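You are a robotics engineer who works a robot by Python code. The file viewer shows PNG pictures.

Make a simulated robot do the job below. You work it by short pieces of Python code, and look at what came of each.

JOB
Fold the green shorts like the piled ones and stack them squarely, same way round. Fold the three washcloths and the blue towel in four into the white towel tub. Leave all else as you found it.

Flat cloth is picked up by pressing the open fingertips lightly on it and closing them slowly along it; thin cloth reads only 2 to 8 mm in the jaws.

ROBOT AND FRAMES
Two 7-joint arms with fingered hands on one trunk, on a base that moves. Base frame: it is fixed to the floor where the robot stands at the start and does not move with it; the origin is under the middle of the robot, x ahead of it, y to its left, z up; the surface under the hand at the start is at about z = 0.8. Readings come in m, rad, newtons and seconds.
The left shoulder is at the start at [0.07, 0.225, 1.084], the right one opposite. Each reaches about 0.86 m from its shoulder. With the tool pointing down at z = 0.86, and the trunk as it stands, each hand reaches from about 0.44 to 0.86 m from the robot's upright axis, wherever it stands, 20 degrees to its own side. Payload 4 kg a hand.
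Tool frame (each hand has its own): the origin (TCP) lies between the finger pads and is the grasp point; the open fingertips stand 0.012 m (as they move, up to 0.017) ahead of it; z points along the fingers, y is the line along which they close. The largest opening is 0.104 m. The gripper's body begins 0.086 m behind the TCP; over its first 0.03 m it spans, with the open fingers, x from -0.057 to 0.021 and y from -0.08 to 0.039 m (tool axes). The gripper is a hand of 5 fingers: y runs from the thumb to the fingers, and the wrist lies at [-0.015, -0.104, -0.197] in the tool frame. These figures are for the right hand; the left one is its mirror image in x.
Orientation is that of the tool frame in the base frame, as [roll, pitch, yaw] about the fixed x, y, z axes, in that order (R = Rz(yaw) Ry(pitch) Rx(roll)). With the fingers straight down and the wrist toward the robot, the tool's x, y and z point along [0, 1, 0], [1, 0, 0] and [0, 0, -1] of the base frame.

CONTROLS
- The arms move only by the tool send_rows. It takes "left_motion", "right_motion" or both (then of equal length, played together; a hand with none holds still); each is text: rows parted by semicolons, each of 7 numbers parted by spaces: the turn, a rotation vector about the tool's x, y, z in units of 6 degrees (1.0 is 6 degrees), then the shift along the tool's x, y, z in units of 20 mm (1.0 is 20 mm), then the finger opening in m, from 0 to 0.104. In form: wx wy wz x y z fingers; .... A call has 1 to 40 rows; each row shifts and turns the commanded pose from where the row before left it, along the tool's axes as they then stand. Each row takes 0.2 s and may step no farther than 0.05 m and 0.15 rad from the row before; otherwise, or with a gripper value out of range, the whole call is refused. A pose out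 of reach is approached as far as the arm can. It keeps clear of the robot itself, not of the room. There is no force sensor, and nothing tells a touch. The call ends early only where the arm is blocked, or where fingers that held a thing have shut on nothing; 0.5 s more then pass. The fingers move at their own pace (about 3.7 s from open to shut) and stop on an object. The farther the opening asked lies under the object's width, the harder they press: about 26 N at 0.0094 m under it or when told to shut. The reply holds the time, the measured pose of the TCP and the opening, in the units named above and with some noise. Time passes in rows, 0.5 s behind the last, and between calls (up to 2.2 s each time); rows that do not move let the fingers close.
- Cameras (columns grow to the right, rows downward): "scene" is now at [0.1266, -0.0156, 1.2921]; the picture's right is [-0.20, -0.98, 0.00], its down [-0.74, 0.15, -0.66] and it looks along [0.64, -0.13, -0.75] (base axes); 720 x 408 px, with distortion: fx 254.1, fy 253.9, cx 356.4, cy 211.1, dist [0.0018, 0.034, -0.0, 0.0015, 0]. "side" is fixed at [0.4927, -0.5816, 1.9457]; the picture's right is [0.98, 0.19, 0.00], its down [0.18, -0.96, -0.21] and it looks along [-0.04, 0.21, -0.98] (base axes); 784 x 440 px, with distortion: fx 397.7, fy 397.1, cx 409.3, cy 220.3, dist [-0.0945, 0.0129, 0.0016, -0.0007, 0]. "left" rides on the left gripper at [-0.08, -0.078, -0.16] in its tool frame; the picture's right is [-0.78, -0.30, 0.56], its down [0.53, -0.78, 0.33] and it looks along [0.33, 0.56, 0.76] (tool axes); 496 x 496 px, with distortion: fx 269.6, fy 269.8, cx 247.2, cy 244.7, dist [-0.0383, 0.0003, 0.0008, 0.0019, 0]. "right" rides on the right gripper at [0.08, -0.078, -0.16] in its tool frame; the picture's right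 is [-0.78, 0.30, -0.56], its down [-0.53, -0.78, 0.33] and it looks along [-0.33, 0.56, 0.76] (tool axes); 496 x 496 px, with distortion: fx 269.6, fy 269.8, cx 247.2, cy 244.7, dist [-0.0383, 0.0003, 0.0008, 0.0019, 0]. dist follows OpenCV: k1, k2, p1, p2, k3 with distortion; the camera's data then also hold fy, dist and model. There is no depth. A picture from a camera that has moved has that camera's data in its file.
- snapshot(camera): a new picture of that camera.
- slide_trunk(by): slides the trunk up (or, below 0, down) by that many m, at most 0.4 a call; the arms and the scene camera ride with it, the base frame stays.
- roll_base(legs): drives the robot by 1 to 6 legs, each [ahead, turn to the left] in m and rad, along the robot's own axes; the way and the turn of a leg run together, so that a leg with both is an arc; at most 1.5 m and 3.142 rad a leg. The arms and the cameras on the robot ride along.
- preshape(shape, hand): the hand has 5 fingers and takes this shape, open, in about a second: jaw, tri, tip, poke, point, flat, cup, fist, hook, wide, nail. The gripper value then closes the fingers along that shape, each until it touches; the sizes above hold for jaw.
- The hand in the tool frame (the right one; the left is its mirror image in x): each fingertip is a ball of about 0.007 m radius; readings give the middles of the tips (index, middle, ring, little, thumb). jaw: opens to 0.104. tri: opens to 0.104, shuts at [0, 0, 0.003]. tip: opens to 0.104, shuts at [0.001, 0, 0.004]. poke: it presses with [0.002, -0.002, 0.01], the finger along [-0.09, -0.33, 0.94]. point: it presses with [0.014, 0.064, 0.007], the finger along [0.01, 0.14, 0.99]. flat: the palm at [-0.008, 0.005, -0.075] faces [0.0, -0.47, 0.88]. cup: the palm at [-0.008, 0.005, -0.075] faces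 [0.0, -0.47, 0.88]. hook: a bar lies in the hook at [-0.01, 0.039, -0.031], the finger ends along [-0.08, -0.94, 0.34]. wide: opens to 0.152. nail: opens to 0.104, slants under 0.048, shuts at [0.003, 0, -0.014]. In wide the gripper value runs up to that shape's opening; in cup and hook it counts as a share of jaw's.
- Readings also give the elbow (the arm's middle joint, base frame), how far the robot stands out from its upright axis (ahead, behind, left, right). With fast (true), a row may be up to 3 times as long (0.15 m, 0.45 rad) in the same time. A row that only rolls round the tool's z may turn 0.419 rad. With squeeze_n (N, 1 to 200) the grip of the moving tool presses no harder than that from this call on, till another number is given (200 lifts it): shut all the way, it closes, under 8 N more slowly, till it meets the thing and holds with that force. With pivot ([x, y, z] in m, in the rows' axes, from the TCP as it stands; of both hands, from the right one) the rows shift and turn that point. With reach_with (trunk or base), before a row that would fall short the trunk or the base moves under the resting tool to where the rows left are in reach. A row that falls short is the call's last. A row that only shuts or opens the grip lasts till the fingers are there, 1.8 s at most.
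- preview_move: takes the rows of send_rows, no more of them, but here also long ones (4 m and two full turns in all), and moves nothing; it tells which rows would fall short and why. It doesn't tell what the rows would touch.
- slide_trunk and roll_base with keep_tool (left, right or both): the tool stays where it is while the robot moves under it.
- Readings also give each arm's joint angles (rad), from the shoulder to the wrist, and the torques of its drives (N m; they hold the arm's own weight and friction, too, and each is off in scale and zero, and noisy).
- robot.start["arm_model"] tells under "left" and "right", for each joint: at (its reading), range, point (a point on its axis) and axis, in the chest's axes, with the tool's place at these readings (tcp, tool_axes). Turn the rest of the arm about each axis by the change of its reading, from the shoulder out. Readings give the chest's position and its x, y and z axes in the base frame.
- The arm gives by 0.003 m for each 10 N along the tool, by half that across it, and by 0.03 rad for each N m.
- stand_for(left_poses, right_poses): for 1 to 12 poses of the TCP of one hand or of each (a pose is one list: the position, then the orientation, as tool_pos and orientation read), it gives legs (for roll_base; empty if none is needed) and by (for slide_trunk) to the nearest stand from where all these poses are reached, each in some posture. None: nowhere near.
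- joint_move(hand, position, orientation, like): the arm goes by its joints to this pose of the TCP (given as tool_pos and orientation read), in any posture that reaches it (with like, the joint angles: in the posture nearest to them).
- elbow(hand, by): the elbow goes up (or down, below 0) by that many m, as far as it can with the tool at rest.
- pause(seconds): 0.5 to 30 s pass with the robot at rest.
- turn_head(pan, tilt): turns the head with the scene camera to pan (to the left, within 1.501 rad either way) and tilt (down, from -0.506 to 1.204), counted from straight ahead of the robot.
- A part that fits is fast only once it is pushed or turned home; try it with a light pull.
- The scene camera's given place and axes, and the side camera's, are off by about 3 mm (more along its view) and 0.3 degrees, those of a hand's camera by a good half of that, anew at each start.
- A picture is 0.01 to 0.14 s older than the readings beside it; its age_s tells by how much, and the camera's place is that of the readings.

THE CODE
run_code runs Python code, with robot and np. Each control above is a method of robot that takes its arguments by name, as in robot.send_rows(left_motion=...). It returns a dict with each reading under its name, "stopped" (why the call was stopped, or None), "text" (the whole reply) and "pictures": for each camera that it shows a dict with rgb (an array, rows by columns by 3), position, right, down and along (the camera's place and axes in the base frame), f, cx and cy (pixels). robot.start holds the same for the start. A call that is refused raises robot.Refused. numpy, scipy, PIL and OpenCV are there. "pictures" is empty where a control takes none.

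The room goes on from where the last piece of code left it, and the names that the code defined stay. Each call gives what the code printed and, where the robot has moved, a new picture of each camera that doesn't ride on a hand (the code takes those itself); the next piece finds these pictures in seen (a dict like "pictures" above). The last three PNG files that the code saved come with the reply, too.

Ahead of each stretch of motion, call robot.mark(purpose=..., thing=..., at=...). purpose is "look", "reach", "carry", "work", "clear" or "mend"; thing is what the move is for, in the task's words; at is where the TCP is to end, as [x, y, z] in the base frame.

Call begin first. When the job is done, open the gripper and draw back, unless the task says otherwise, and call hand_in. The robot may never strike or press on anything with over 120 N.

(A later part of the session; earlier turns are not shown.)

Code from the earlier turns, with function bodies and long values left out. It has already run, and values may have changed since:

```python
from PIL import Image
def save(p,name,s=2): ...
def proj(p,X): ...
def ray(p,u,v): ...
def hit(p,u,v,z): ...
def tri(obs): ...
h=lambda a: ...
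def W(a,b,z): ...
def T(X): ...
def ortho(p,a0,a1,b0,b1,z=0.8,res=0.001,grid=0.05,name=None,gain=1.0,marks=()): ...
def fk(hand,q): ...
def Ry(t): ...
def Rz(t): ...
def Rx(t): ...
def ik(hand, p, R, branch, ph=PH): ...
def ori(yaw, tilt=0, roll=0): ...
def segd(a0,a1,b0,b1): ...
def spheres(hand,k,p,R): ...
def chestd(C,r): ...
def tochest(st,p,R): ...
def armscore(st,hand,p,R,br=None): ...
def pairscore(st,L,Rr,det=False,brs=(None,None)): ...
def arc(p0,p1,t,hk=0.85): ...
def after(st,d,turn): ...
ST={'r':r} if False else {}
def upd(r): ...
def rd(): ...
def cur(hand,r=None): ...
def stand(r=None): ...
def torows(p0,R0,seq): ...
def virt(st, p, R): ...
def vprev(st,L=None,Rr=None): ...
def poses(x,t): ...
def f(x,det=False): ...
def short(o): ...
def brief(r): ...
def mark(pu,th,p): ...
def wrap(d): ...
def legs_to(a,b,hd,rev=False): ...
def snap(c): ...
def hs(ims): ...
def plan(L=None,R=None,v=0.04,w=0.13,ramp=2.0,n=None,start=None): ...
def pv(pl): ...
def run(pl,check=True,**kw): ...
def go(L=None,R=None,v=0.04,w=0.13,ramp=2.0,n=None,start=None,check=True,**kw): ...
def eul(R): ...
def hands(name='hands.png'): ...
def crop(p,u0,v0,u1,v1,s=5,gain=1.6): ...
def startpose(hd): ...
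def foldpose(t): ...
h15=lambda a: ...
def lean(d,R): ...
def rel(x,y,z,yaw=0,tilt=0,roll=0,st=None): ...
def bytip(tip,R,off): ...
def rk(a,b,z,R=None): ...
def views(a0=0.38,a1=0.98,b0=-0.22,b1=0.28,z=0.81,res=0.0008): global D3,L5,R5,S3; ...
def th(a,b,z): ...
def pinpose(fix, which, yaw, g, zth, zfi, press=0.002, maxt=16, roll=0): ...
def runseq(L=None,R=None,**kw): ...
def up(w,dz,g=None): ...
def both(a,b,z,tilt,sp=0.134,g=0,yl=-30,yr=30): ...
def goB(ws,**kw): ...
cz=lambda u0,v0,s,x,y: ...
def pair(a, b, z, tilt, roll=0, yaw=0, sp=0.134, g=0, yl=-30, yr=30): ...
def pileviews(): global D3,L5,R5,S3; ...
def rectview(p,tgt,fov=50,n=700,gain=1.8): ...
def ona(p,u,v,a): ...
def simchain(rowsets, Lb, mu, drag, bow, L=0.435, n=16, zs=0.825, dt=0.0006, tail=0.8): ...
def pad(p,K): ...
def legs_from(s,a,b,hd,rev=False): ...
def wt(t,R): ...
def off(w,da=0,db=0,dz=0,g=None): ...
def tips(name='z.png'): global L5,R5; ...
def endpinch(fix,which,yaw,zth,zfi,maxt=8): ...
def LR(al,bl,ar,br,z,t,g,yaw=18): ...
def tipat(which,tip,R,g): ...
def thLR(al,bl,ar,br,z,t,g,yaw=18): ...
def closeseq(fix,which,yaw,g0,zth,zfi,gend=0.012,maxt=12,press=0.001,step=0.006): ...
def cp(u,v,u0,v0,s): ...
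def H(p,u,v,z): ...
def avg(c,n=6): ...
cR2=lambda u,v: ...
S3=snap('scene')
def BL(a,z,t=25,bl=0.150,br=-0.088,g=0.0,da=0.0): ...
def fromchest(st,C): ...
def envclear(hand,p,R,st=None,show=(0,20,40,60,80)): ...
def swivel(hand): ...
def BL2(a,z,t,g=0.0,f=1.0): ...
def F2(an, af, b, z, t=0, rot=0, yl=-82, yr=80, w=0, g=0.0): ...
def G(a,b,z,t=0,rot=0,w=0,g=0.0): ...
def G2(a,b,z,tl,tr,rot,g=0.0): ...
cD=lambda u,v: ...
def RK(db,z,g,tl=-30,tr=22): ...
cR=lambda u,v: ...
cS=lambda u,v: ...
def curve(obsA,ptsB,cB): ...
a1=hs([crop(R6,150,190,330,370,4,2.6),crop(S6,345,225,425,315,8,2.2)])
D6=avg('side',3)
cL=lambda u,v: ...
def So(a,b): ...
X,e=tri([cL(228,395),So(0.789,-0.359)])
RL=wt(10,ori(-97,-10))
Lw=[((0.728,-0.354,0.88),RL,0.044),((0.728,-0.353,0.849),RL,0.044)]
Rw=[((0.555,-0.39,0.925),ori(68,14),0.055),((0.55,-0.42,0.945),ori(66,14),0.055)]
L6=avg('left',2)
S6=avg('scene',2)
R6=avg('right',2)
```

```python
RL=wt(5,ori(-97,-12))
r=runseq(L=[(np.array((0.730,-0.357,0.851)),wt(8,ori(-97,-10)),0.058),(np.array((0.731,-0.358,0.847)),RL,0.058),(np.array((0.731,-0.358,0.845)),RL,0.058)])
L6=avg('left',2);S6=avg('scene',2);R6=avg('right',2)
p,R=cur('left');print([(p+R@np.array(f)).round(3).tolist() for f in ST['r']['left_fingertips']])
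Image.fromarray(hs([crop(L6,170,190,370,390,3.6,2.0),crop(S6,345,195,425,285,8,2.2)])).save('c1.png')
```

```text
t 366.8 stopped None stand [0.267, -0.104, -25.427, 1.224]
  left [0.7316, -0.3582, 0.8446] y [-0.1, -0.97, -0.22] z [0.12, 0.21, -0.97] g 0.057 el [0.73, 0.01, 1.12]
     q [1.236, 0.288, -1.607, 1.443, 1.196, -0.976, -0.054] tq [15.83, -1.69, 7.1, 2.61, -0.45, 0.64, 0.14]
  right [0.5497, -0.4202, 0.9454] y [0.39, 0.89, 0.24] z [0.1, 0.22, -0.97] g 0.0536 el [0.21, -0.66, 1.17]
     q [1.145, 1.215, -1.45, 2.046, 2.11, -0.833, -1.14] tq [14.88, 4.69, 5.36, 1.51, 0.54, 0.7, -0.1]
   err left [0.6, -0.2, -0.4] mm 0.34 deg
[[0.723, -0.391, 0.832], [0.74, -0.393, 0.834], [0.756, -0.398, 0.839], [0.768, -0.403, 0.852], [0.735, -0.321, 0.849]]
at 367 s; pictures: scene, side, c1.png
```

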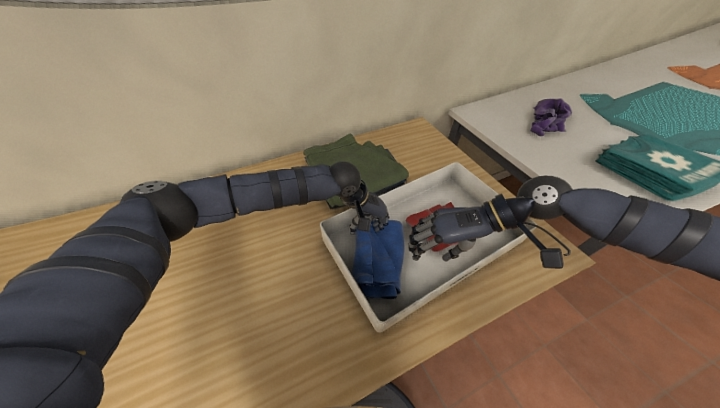

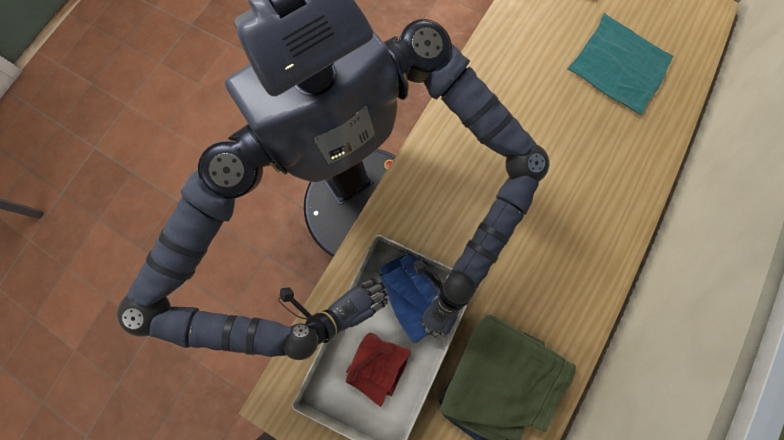

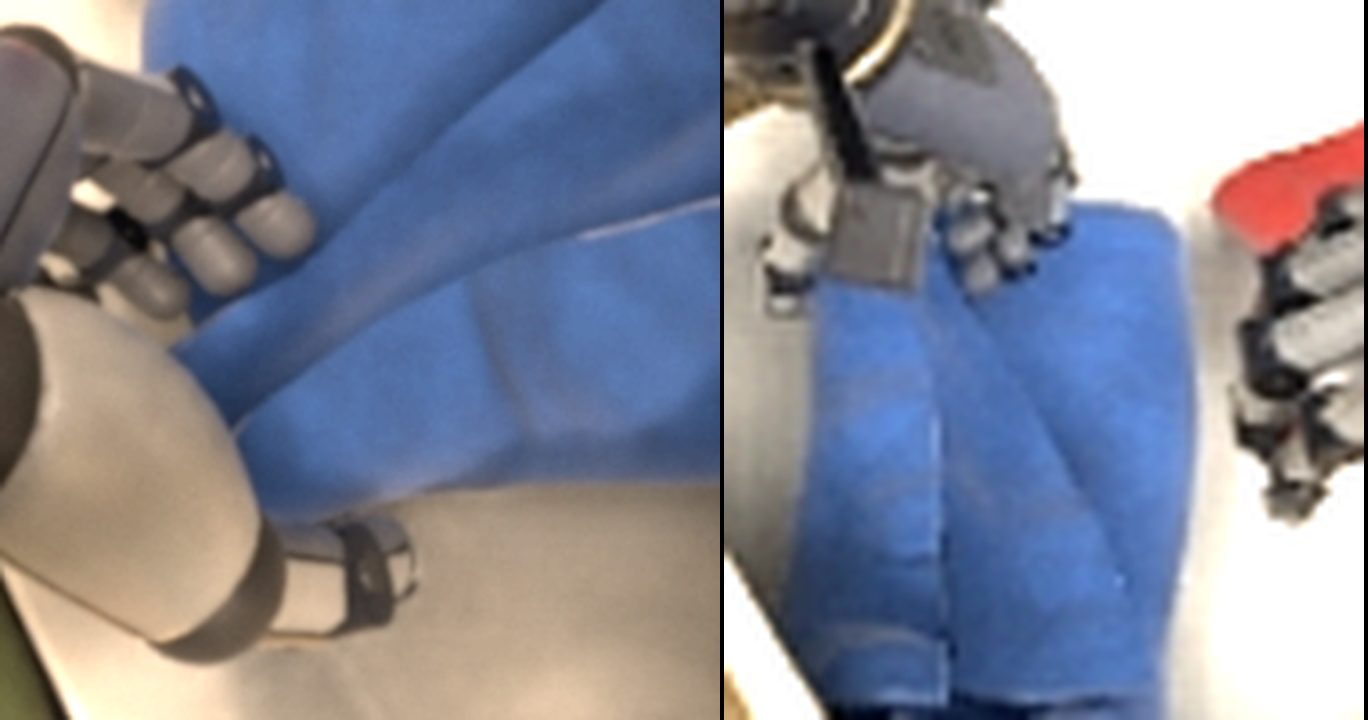

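```python
RL2=wt(5,ori(-97,-15))
r=runseq(L=[(np.array((0.732,-0.357,0.8445)),RL,0.046),(np.array((0.732,-0.356,0.8435)),RL2,0.034),(np.array((0.733,-0.355,0.8425)),RL2,0.022)]+[(np.array((0.733,-0.355,0.8415)),RL2,0.0)]*3,squeeze_n=14);print(r['left_fingertips'])
r=go(L=[((0.728,-0.36,0.87),wt(5,ori(-97,-12)),0.0),((0.715,-0.375,0.93),wt(3,ori(-95,-5)),0.0)],v=0.018);print(r['left_fingertips'])
L6=avg('left',2);S6=avg('scene',2);R6=avg('right',2)
Image.fromarray(hs([crop(L6,170,170,470,470,2.4,2.0),crop(R6,150,100,450,400,2.4,2.0),crop(S6,335,175,425,305,5.5,2.0)])).save('c1.png')
```

```text
t 368.4 stopped None stand [0.267, -0.104, -25.423, 1.224]
  left [0.7329, -0.355, 0.8412] y [-0.09, -0.96, -0.27] z [0.12, 0.25, -0.96] g 0.0148 el [0.73, -0.0, 1.12]
     q [1.243, 0.265, -1.618, 1.415, 1.204, -1.016, -0.052] tq [16.81, -1.43, 7.17, 2.39, -0.36, 0.49, 0.09]
  right [0.5498, -0.4203, 0.9453] y [0.39, 0.89, 0.24] z [0.1, 0.22, -0.97] g 0.0536 el [0.21, -0.66, 1.17]
     q [1.145, 1.215, -1.45, 2.046, 2.11, -0.833, -1.14] tq [15.39, 4.85, 5.33, 2.59, 0.63, 0.71, -0.12]
   err left [-0.1, -0.0, -0.3] mm 0.37 deg
[[-0.0063, 0.0134, 0.0037], [0.0107, 0.0142, 0.0037], [0.0281, 0.0095, 0.0011], [0.043, 0.0133, -0.0121], [0.0001, -0.0173, 0.0024]]
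t 370.4 stopped None stand [0.267, -0.105, -25.427, 1.225]
  left [0.7154, -0.375, 0.9298] y [-0.08, -0.99, -0.09] z [0.06, 0.09, -0.99] g 0.0 el [0.74, 0.02, 1.15]
     q [1.319, 0.342, -1.51, 1.592, 1.267, -1.002, 0.035] tq [15.75, -0.34, 7.8, 1.96, -0.37, 0.94, 0.11]
  right [0.5497, -0.4203, 0.9453] y [0.39, 0.89, 0.24] z [0.1, 0.22, -0.97] g 0.0536 el [0.21, -0.66, 1.17]
     q [1.145, 1.215, -1.45, 2.046, 2.11, -0.833, -1.14] tq [16.29, 4.52, 4.94, 1.17, 0.52, 0.68, -0.09]
   err left [0.4, 0.0, -0.2] mm 0.24 deg
[[-0.0043, 0.0053, 0.0051], [0.0108, 0.0029, 0.0046], [0.0278, -0.0004, 0.0006], [0.0428, 0.0015, -0.012], [0.0003, -0.012, 0.0044]]
at 371 s; pictures: scene, side, c1.png
```

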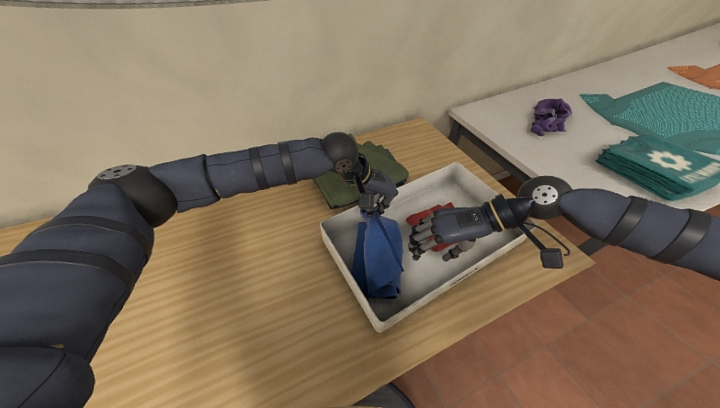

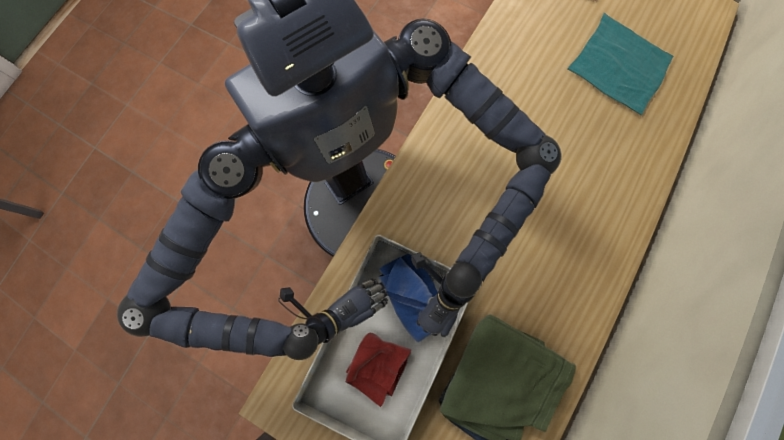

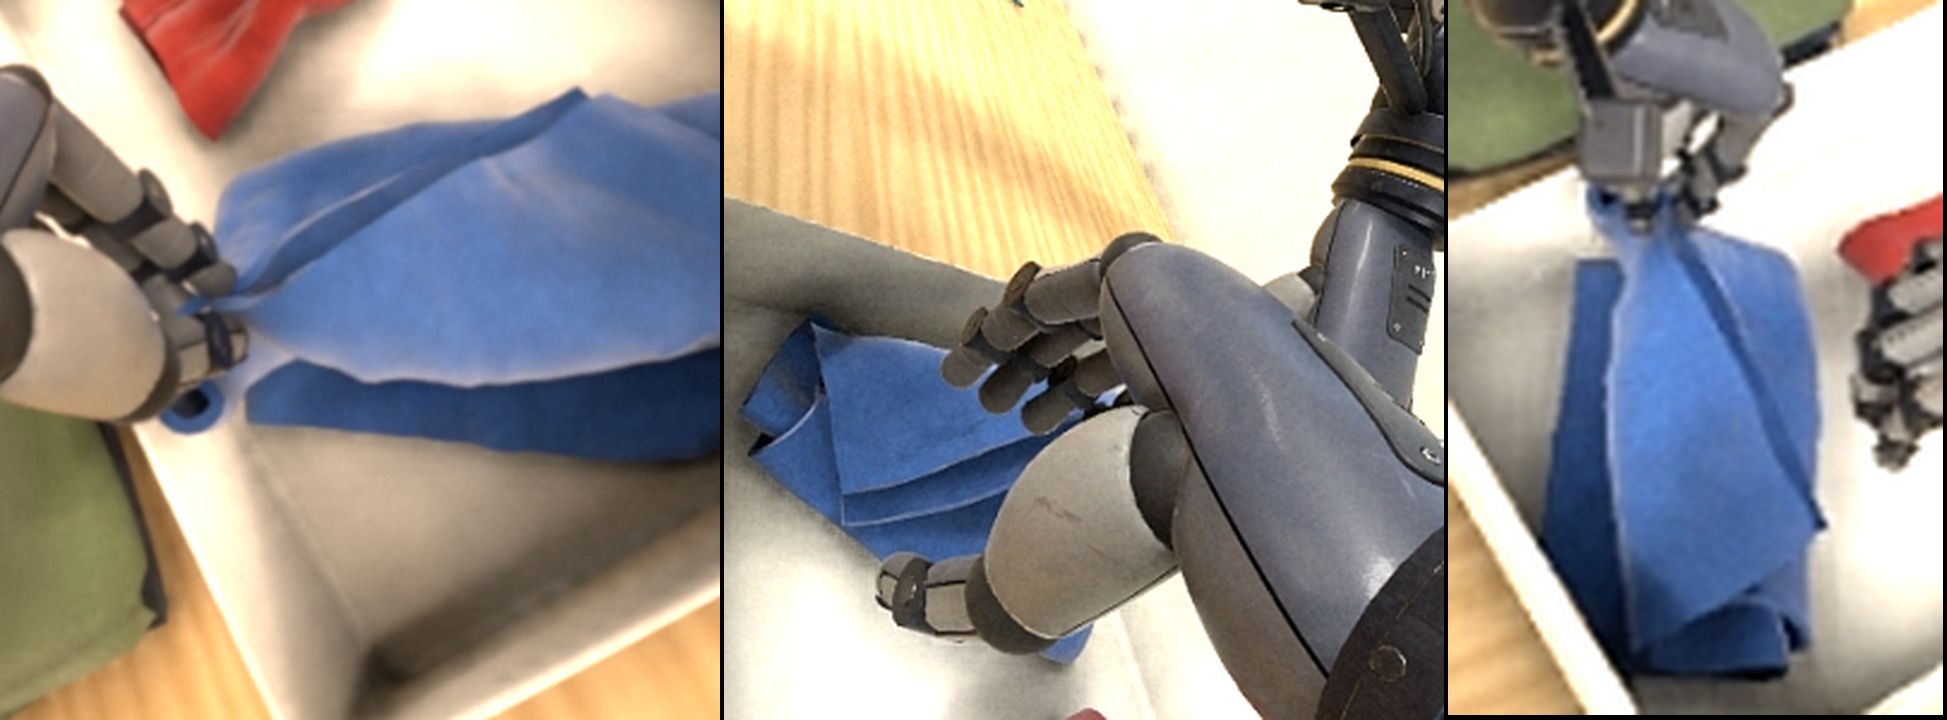

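```python
r=go(L=[((0.70,-0.38,0.99),wt(3,ori(-92,-3)),0.0),((0.69,-0.375,1.06),wt(5,ori(-88,0)),0.0)],R=[((0.545,-0.445,0.945),ori(68,14),0.055),((0.54,-0.47,0.945),ori(70,14),0.055)],v=0.02);print(r['left_fingertips'])
L6=avg('left',2);S6=avg('scene',2);R6=avg('right',2)
Image.fromarray(hs([crop(L6,170,170,470,470,2.4,2.0),crop(R6,150,60,450,360,2.4,2.0),crop(S6,325,135,435,315,4,2.0)])).save('c1.png')
```

```text
t 372.9 stopped None stand [0.267, -0.104, -25.423, 1.224]
  left [0.6905, -0.3754, 1.0599] y [0.04, -1.0, -0.0] z [0.09, 0.0, -1.0] g 0.0 el [0.75, 0.03, 1.21]
     q [1.503, 0.375, -1.388, 1.808, 1.251, -1.155, 0.344] tq [16.84, -0.84, 8.42, 0.78, -0.5, 0.74, 0.0]
  right [0.5395, -0.47, 0.9451] y [0.33, 0.91, 0.24] z [0.08, 0.23, -0.97] g 0.0536 el [0.2, -0.66, 1.18]
     q [1.121, 1.253, -1.395, 1.911, 2.234, -1.009, -1.351] tq [16.59, 5.15, 5.05, 1.44, 0.6, 0.58, -0.08]
   err left [0.5, -0.4, -0.1] mm 0.32 deg
   err right [-0.5, 0.0, 0.1] mm 0.24 deg
[[-0.0043, 0.0053, 0.0051], [0.0107, 0.0043, 0.005], [0.0278, -0.0004, 0.0006], [0.0428, 0.0015, -0.012], [0.0012, -0.0122, 0.0041]]
at 373 s; pictures: scene, side, c1.png
```

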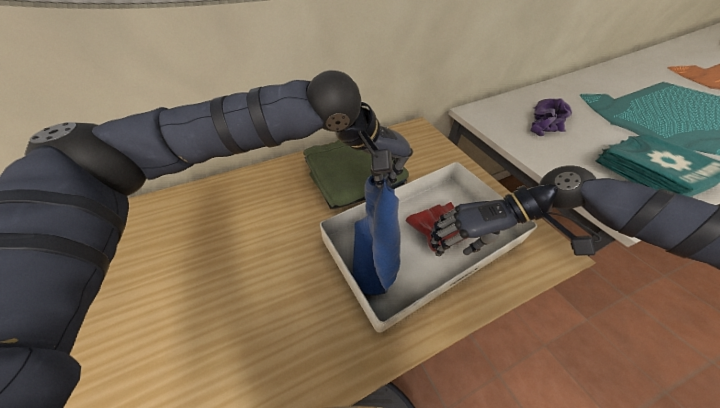

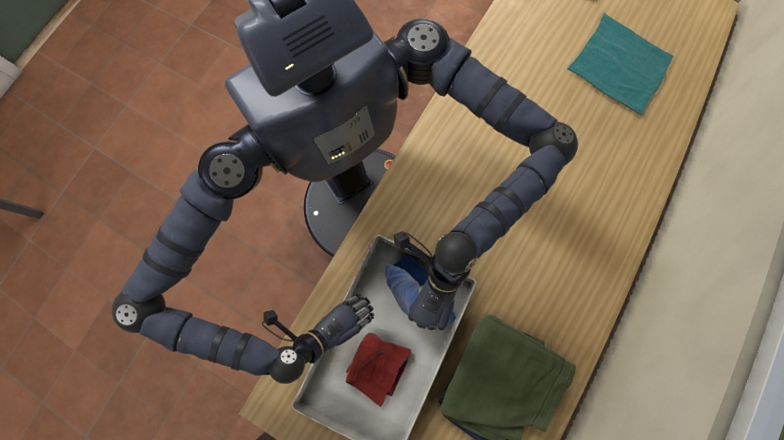

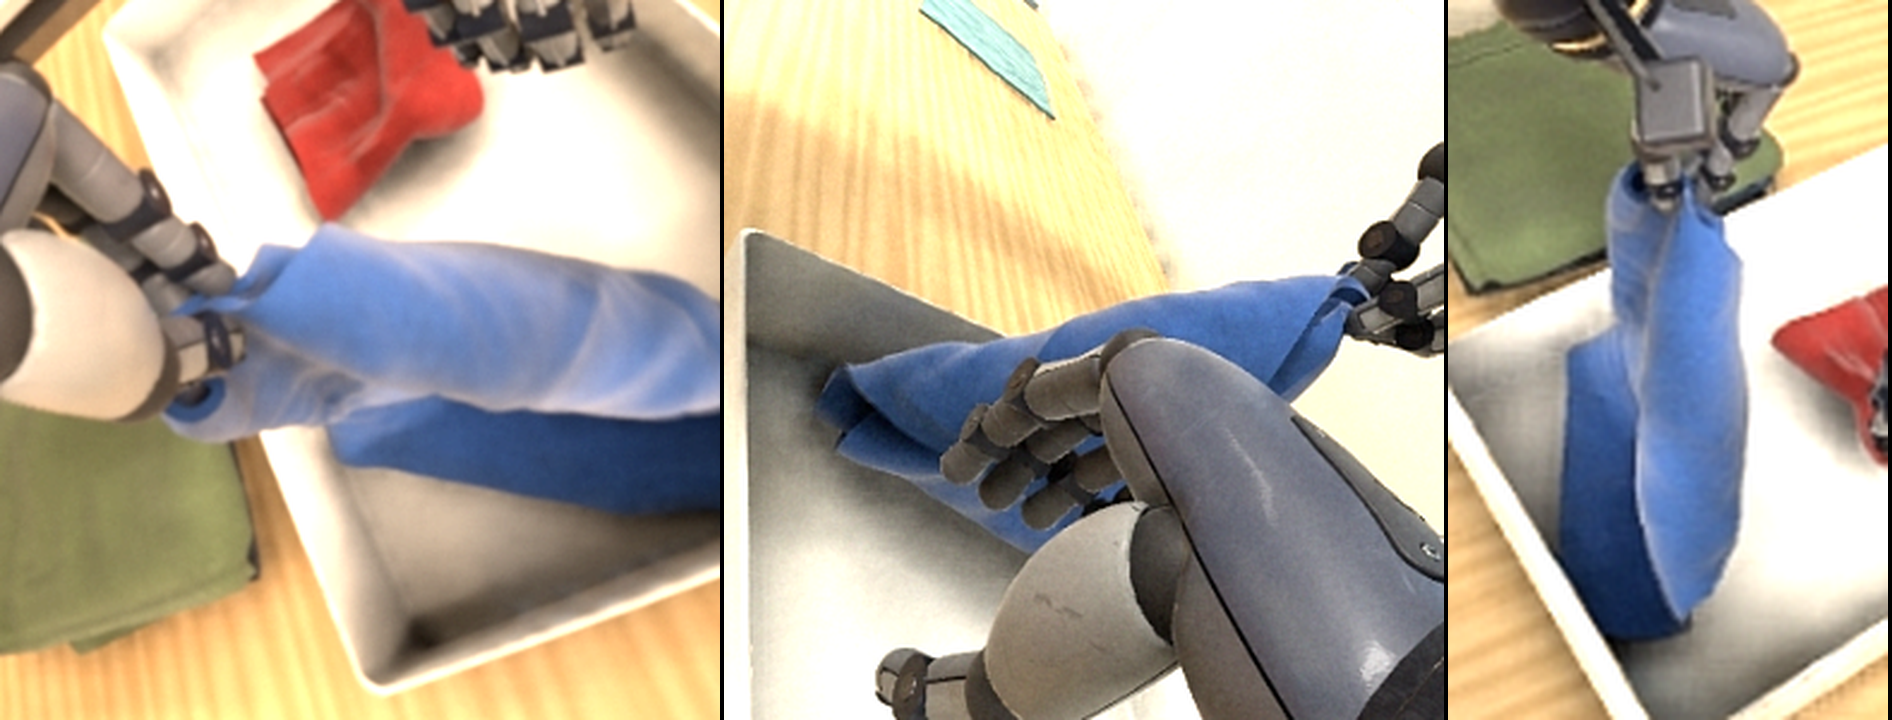

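```python
Lw=[((0.685,-0.36,1.15),wt(12,ori(-85,5)),0.0),((0.69,-0.32,1.25),wt(20,ori(-85,15)),0.0),((0.72,-0.14,1.27),wt(15,ori(-85,25)),0.0)]
Rw=[((0.54,-0.47,0.96),ori(68,14),0.06),((0.56,-0.46,0.99),ori(60,16,10),0.06),((0.62,-0.38,1.02),ori(35,15,40),0.06)]
print([round(float(pairscore(stand(),(np.array(l[0]),l[1]),(np.array(q[0]),q[1]))),3) for l,q in zip(Lw,Rw)],envclear('right',Rw[-1][0],Rw[-1][1]))
r=go(L=Lw,R=Rw,v=0.03,w=0.12,ramp=3);print(r['left_fingertips'])
hands()
```

```text
[0.085, 0.09, 0.053] ([(0, 0.085, 0.094), (20, 0.123, 0.121), (40, 0.152, 0.166), (60, 0.181, 0.22), (80, 0.191, 0.231)], 'cam', 0.265, 0.338)
t 377.5 stopped None stand [0.267, -0.104, -25.431, 1.224]
  left [0.7193, -0.1407, 1.2706] y [-0.03, -0.91, 0.42] z [0.28, -0.42, -0.87] g 0.0 el [0.66, 0.3, 1.23]
     q [1.545, 1.257, -0.834, 2.248, 1.826, -1.016, -0.075] tq [8.63, -0.17, 5.14, -2.33, -0.7, 1.07, 0.21]
  right [0.6199, -0.3802, 1.0203] y [0.79, 0.56, 0.26] z [-0.21, 0.64, -0.74] g 0.0588 el [0.29, -0.66, 1.17]
     q [1.272, 0.993, -1.466, 1.784, 2.456, -0.897, -0.578] tq [19.86, 3.13, 5.62, 1.46, 0.61, 0.65, -0.1]
   err left [-0.7, -0.7, 0.6] mm 0.54 deg
   err right [-0.1, -0.2, 0.3] mm 0.3 deg
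[[-0.0034, 0.0064, 0.0053], [0.0099, 0.0048, 0.0047], [0.0278, -0.0004, 0.0006], [0.0428, 0.0015, -0.012], [0.0023, -0.0103, 0.004]]
at 378 s; pictures: scene, side, hands.png
```

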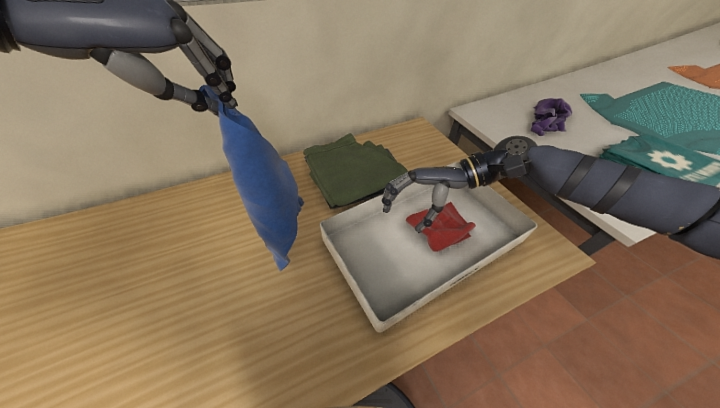

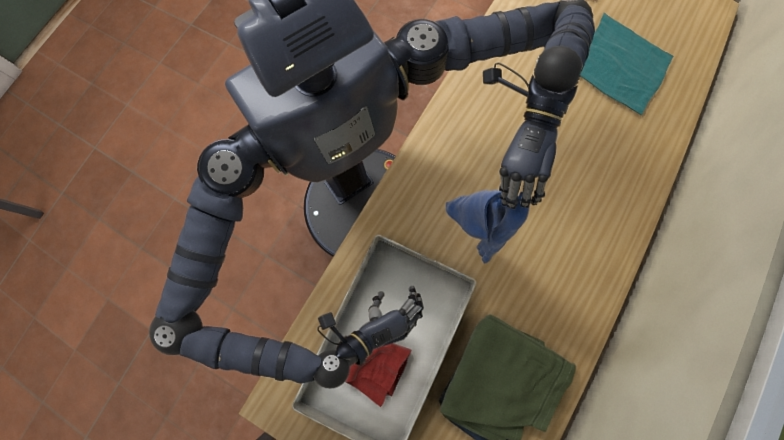

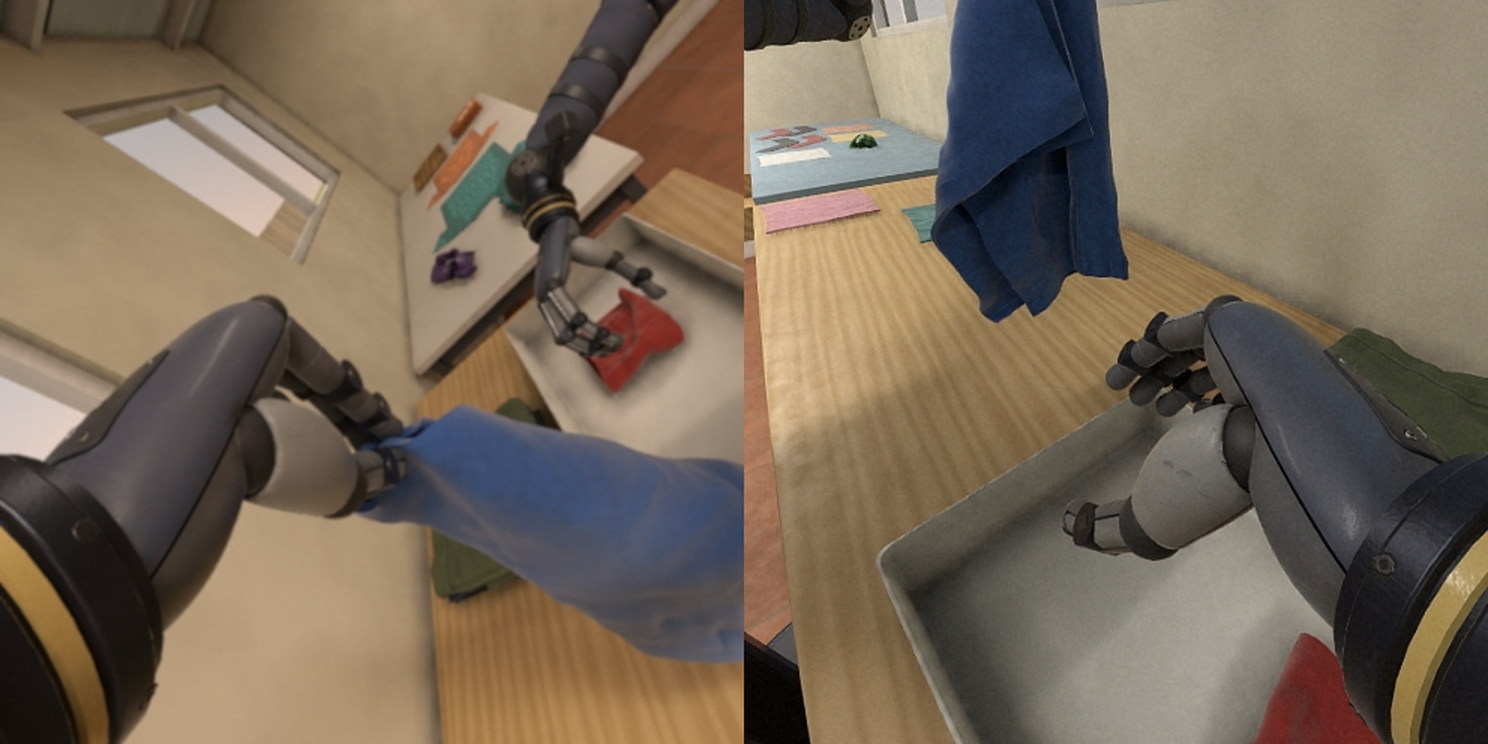

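```python
Lw=[((0.70,-0.125,1.17),wt(10,ori(-88,22)),0.0),((0.72,-0.04,1.09),wt(5,ori(-92,25)),0.0),((0.755,0.07,0.98),ori(-98,32),0.0),((0.80,0.18,0.845),ori(-100,42),0.0)]
Rw=[((0.62,-0.375,1.02),ori(35,15,38),0.06),((0.64,-0.35,1.01),ori(32,13,30),0.06),((0.69,-0.26,0.98),ori(28,8,15),0.055),((0.74,-0.15,0.94),ori(22,3,0),0.055)]
print([round(float(pairscore(stand(),(np.array(l[0]),l[1]),(np.array(q[0]),q[1]))),3) for l,q in zip(Lw,Rw)],envclear('right',Rw[-1][0],Rw[-1][1]),envclear('left',Lw[-1][0],Lw[-1][1]))
mark('mend','blue towel',(0.80,0.18,0.845))
r=go(L=Lw,R=Rw,v=0.035,w=0.12,ramp=3);print(r['left_fingertips'])
views(0.5,0.95,-0.25,0.3,0.81,0.0008)
```

```text
[0.025, 0.051, 0.105, 0.045] ([(0, 0.064, 0.095), (20, 0.061, 0.112), (40, 0.084, 0.149), (60, 0.129, 0.179), (80, 0.129, 0.179)], 'cam', 0.234, 0.266) ([(0, 0.417, 0.049), (20, 0.448, 0.049), (40, 0.448, 0.049), (60, 0.448, 0.049), (80, 0.448, 0.049)], 'cam', 0.567, 0.082)
NOT RUN 20 ['left hand would fall short: row 15, 16, 17, 18, 19, 20 (row 15: joint 3, 5 at its end (1 is at the shoulder); short by 0.012 m and 0.017 rad; another posture of the arm reaches the last pose; with reach_with the robot looks for a place from which the rows are in reach)']
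Traceback (most recent call last):
  File "code165", line 6, in <module>
    r=go(L=Lw,R=Rw,v=0.035,w=0.12,ramp=3);print(r['left_fingertips'])
  File "code17", line 44, in go
    def go(L=None,R=None,v=0.04,w=0.13,ramp=2.0,n=None,start=None,check=True,**kw): return run(plan(L,R,v,w,ramp,n,start),check,**kw)
                                                                                           ~~~^^^^^^^^^^^^^^^^^^^^^^^^^^^^^^^^^^^^^^^
  File "code17", line 34, in run
    if not o[0].startswith('every'): print('NOT RUN',n,o);raise RuntimeError('preview')
                                                          ^^^^^^^^^^^^^^^^^^^^^^^^^^^^^
RuntimeError: preview
at 378 s; pictures: scene, side
```

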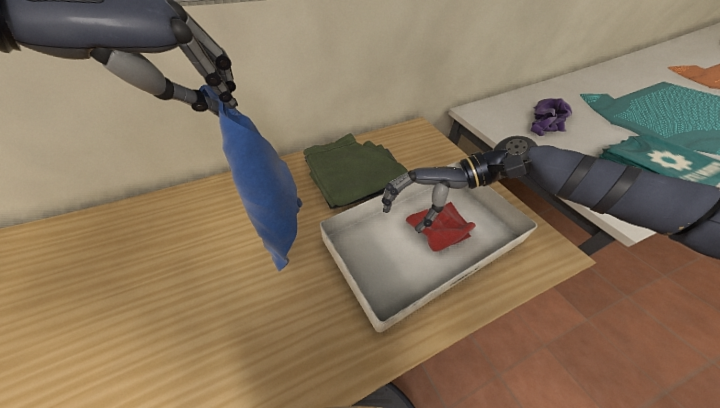

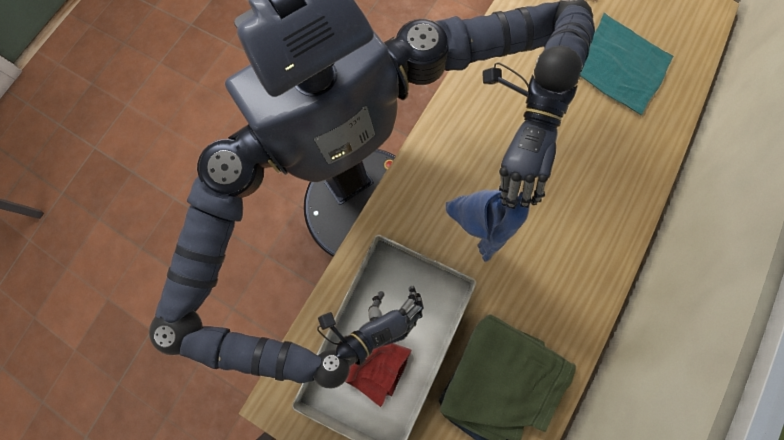

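```python
Lw=[((0.70,-0.125,1.17),wt(10,ori(-86,20)),0.0),((0.72,-0.04,1.09),wt(5,ori(-88,16)),0.0),((0.755,0.07,0.98),ori(-90,14),0.0),((0.80,0.18,0.845),ori(-90,14),0.0)]
Rw[-1]=((0.73,-0.19,0.955),ori(24,5,5),0.055)
print(pv(plan(Lw,Rw)))
r=go(L=Lw,R=Rw,v=0.035,w=0.12,ramp=3);print(r['left_fingertips'])
views(0.5,0.95,-0.25,0.3,0.81,0.0008)
```

```text
(17, ['every row is in reach'])
t 384.7 stopped None stand [0.267, -0.104, -25.427, 1.224]
  left [0.7991, 0.1803, 0.8458] y [0.0, -0.97, 0.24] z [0.0, -0.24, -0.97] g 0.0 el [0.58, 0.36, 1.21]
     q [1.005, 1.587, -1.728, 1.422, 2.831, -0.991, -2.066] tq [5.12, 9.17, 6.74, 0.56, 0.27, -0.34, 0.09]
  right [0.7299, -0.1896, 0.9555] y [0.91, 0.41, 0.09] z [0.05, 0.12, -0.99] g 0.055 el [0.5, -0.54, 1.21]
     q [1.553, 0.271, -1.813, 1.869, 0.885, -0.801, 1.075] tq [23.4, 1.75, 6.05, 0.19, -0.4, 0.86, -0.05]
   err left [-0.9, 0.3, 0.8] mm 0.3 deg
   err right [-0.1, 0.4, 0.5] mm 0.28 deg
[[-0.0036, 0.0062, 0.0052], [0.0102, 0.0041, 0.0043], [0.0278, -0.0004, 0.0006], [0.0428, 0.0015, -0.012], [0.0023, -0.0103, 0.004]]
at 385 s; pictures: scene, side, hands.png, o1.png
```

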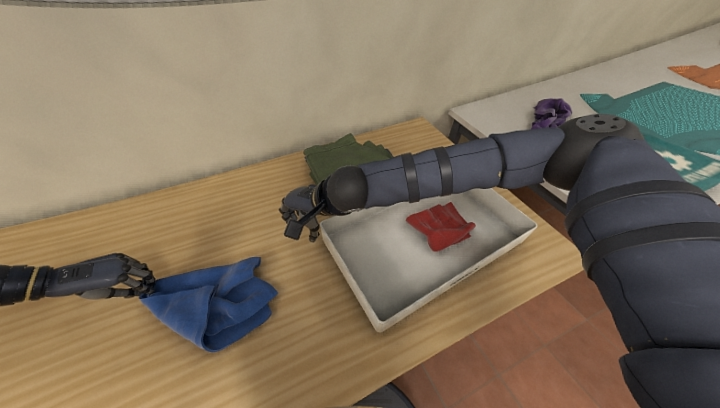

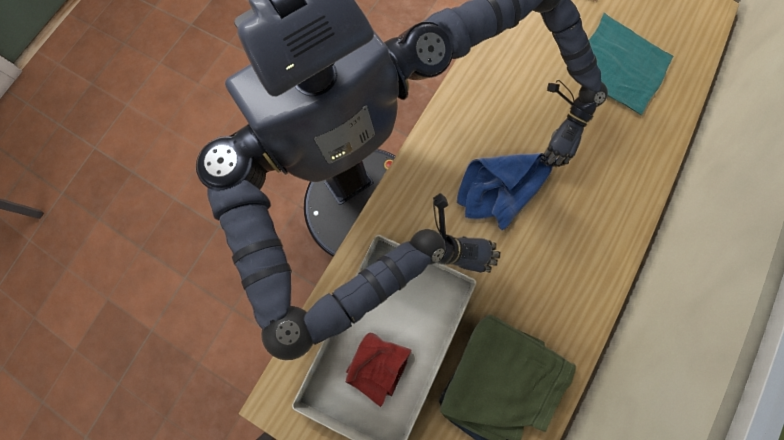

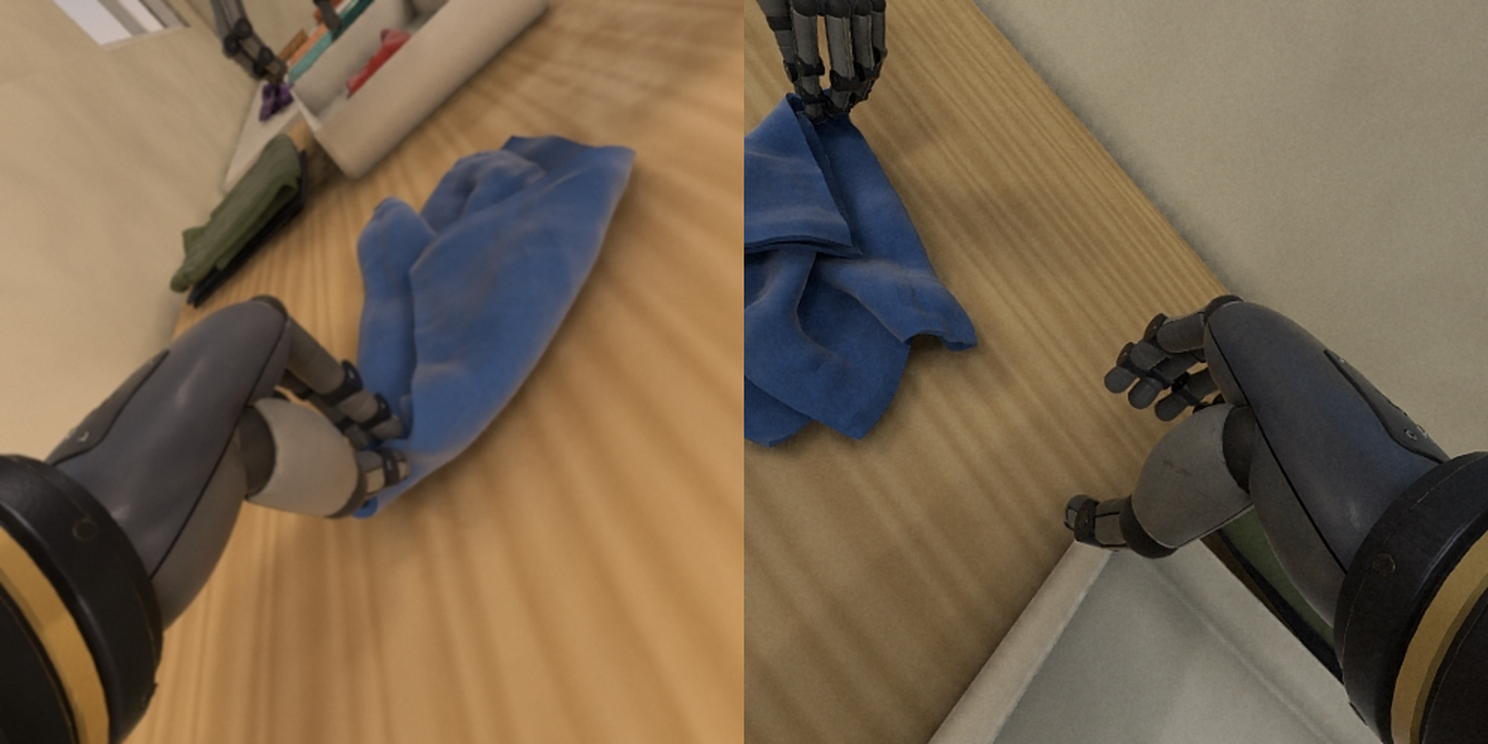

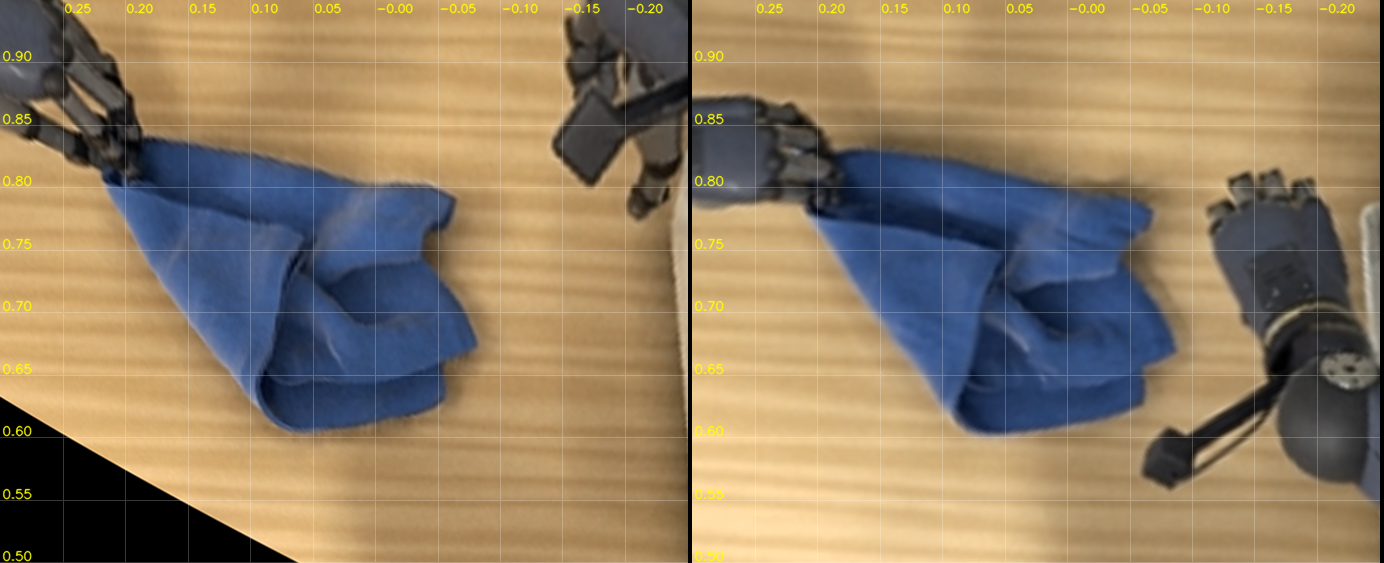

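```python
fR=(0.752,-0.036)
wR=pinpose(fR,'t',0,0.046,0.816,0.807,press=0.001)
sR=[pinpose((0.752+0.0015*i,-0.036),'t',0,g,0.816,0.8065,press=0.001,maxt=20) for i,g in enumerate((0.040,0.033,0.026,0.019))];b=pinpose((0.759,-0.036),'t',0,0.010,0.816,0.8065,press=-0.001,maxt=20);sR+=[(b[0],b[1],0.0)]*3
mark('mend','blue towel',tuple(wR[0]))
r=go(R=[((0.77,-0.07,0.89),ori(8,-3),0.046),up(wR,0.03),wR],v=0.03)
R6=avg('right',1);a1=crop(R6,120,170,350,400,3.2,1.8)
r=runseq(R=sR,squeeze_n=14);print(r['right_fingertips'])
R6=avg('right',1);Image.fromarray(hs([a1,crop(R6,120,170,350,400,3.2,1.8)])).save('c1.png')
```

```text
NOT RUN 10 ["right hand would fall short: row 7, 8, 9, 10 (row 7: the arm would meet the robot's body; short by 0.004 m and 0.017 rad; no clear posture reaches the last pose from here; it does with the tool turned by [0.244, -0.087, -0.035] rad about the base axes; with reach_with the robot looks for a place from which the rows are in reach)"]
Traceback (most recent call last):
  File "code167", line 6, in <module>
    r=go(R=[((0.77,-0.07,0.89),ori(8,-3),0.046),up(wR,0.03),wR],v=0.03)
  File "code17", line 44, in go
    def go(L=None,R=None,v=0.04,w=0.13,ramp=2.0,n=None,start=None,check=True,**kw): return run(plan(L,R,v,w,ramp,n,start),check,**kw)
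                                                                                           ~~~^^^^^^^^^^^^^^^^^^^^^^^^^^^^^^^^^^^^^^^
  File "code17", line 34, in run
    if not o[0].startswith('every'): print('NOT RUN',n,o);raise RuntimeError('preview')
                                                          ^^^^^^^^^^^^^^^^^^^^^^^^^^^^^
RuntimeError: preview
at 385 s; pictures: scene, side
```

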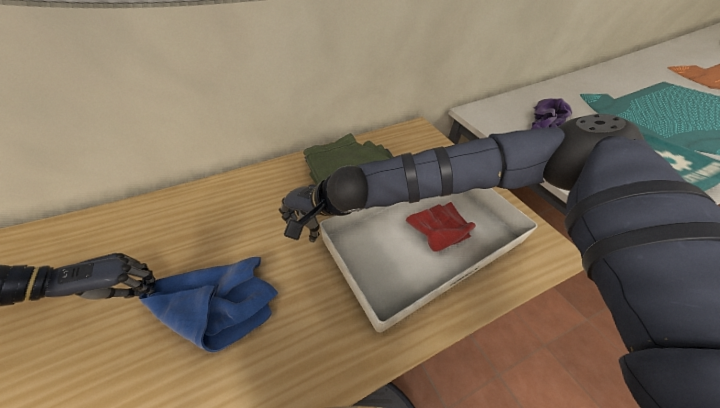

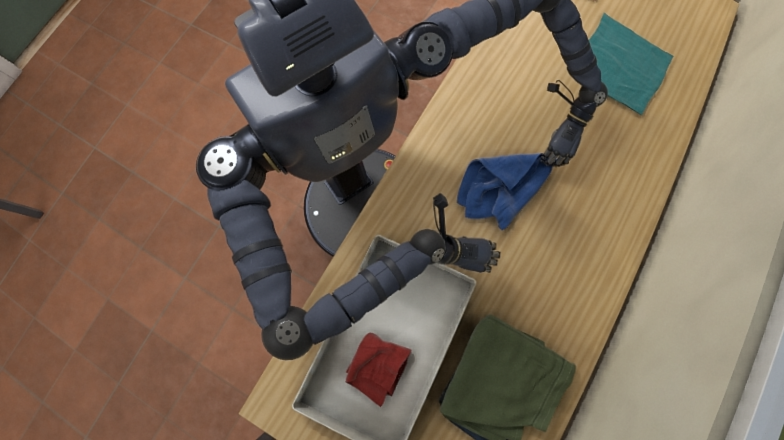

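```python
print(stand()); print(cur('left')); print(cur('right'))
```

```text
(np.float64(0.2673714165052952), np.float64(-0.10421231038582701), np.float64(-25.427488147800158), np.float64(1.2237))
(array([0.79909382, 0.18025901, 0.8458    ]), array([[ 9.99997624e-01,  3.67842518e-04,  2.14866676e-03],
       [ 8.67226784e-04, -9.71434768e-01, -2.37305162e-01],
       [ 1.99999867e-03,  2.37306461e-01, -9.71432779e-01]]))
(array([ 0.72986716, -0.18960584,  0.9555    ]), array([[-0.41528507,  0.90856152,  0.04532405],
       [ 0.90533872,  0.40791667,  0.1181769 ],
       [ 0.08888255,  0.09011072, -0.99195763]]))
at 385 s; pictures: none, as the robot has not moved
```

```python
views(0.42,1.02,-0.25,0.35)
Image.fromarray(S3['rgb']).resize((1440,816),Image.LANCZOS).save('s.png')
```

```text
at 385 s; pictures: hands.png, o1.png, s.png
```

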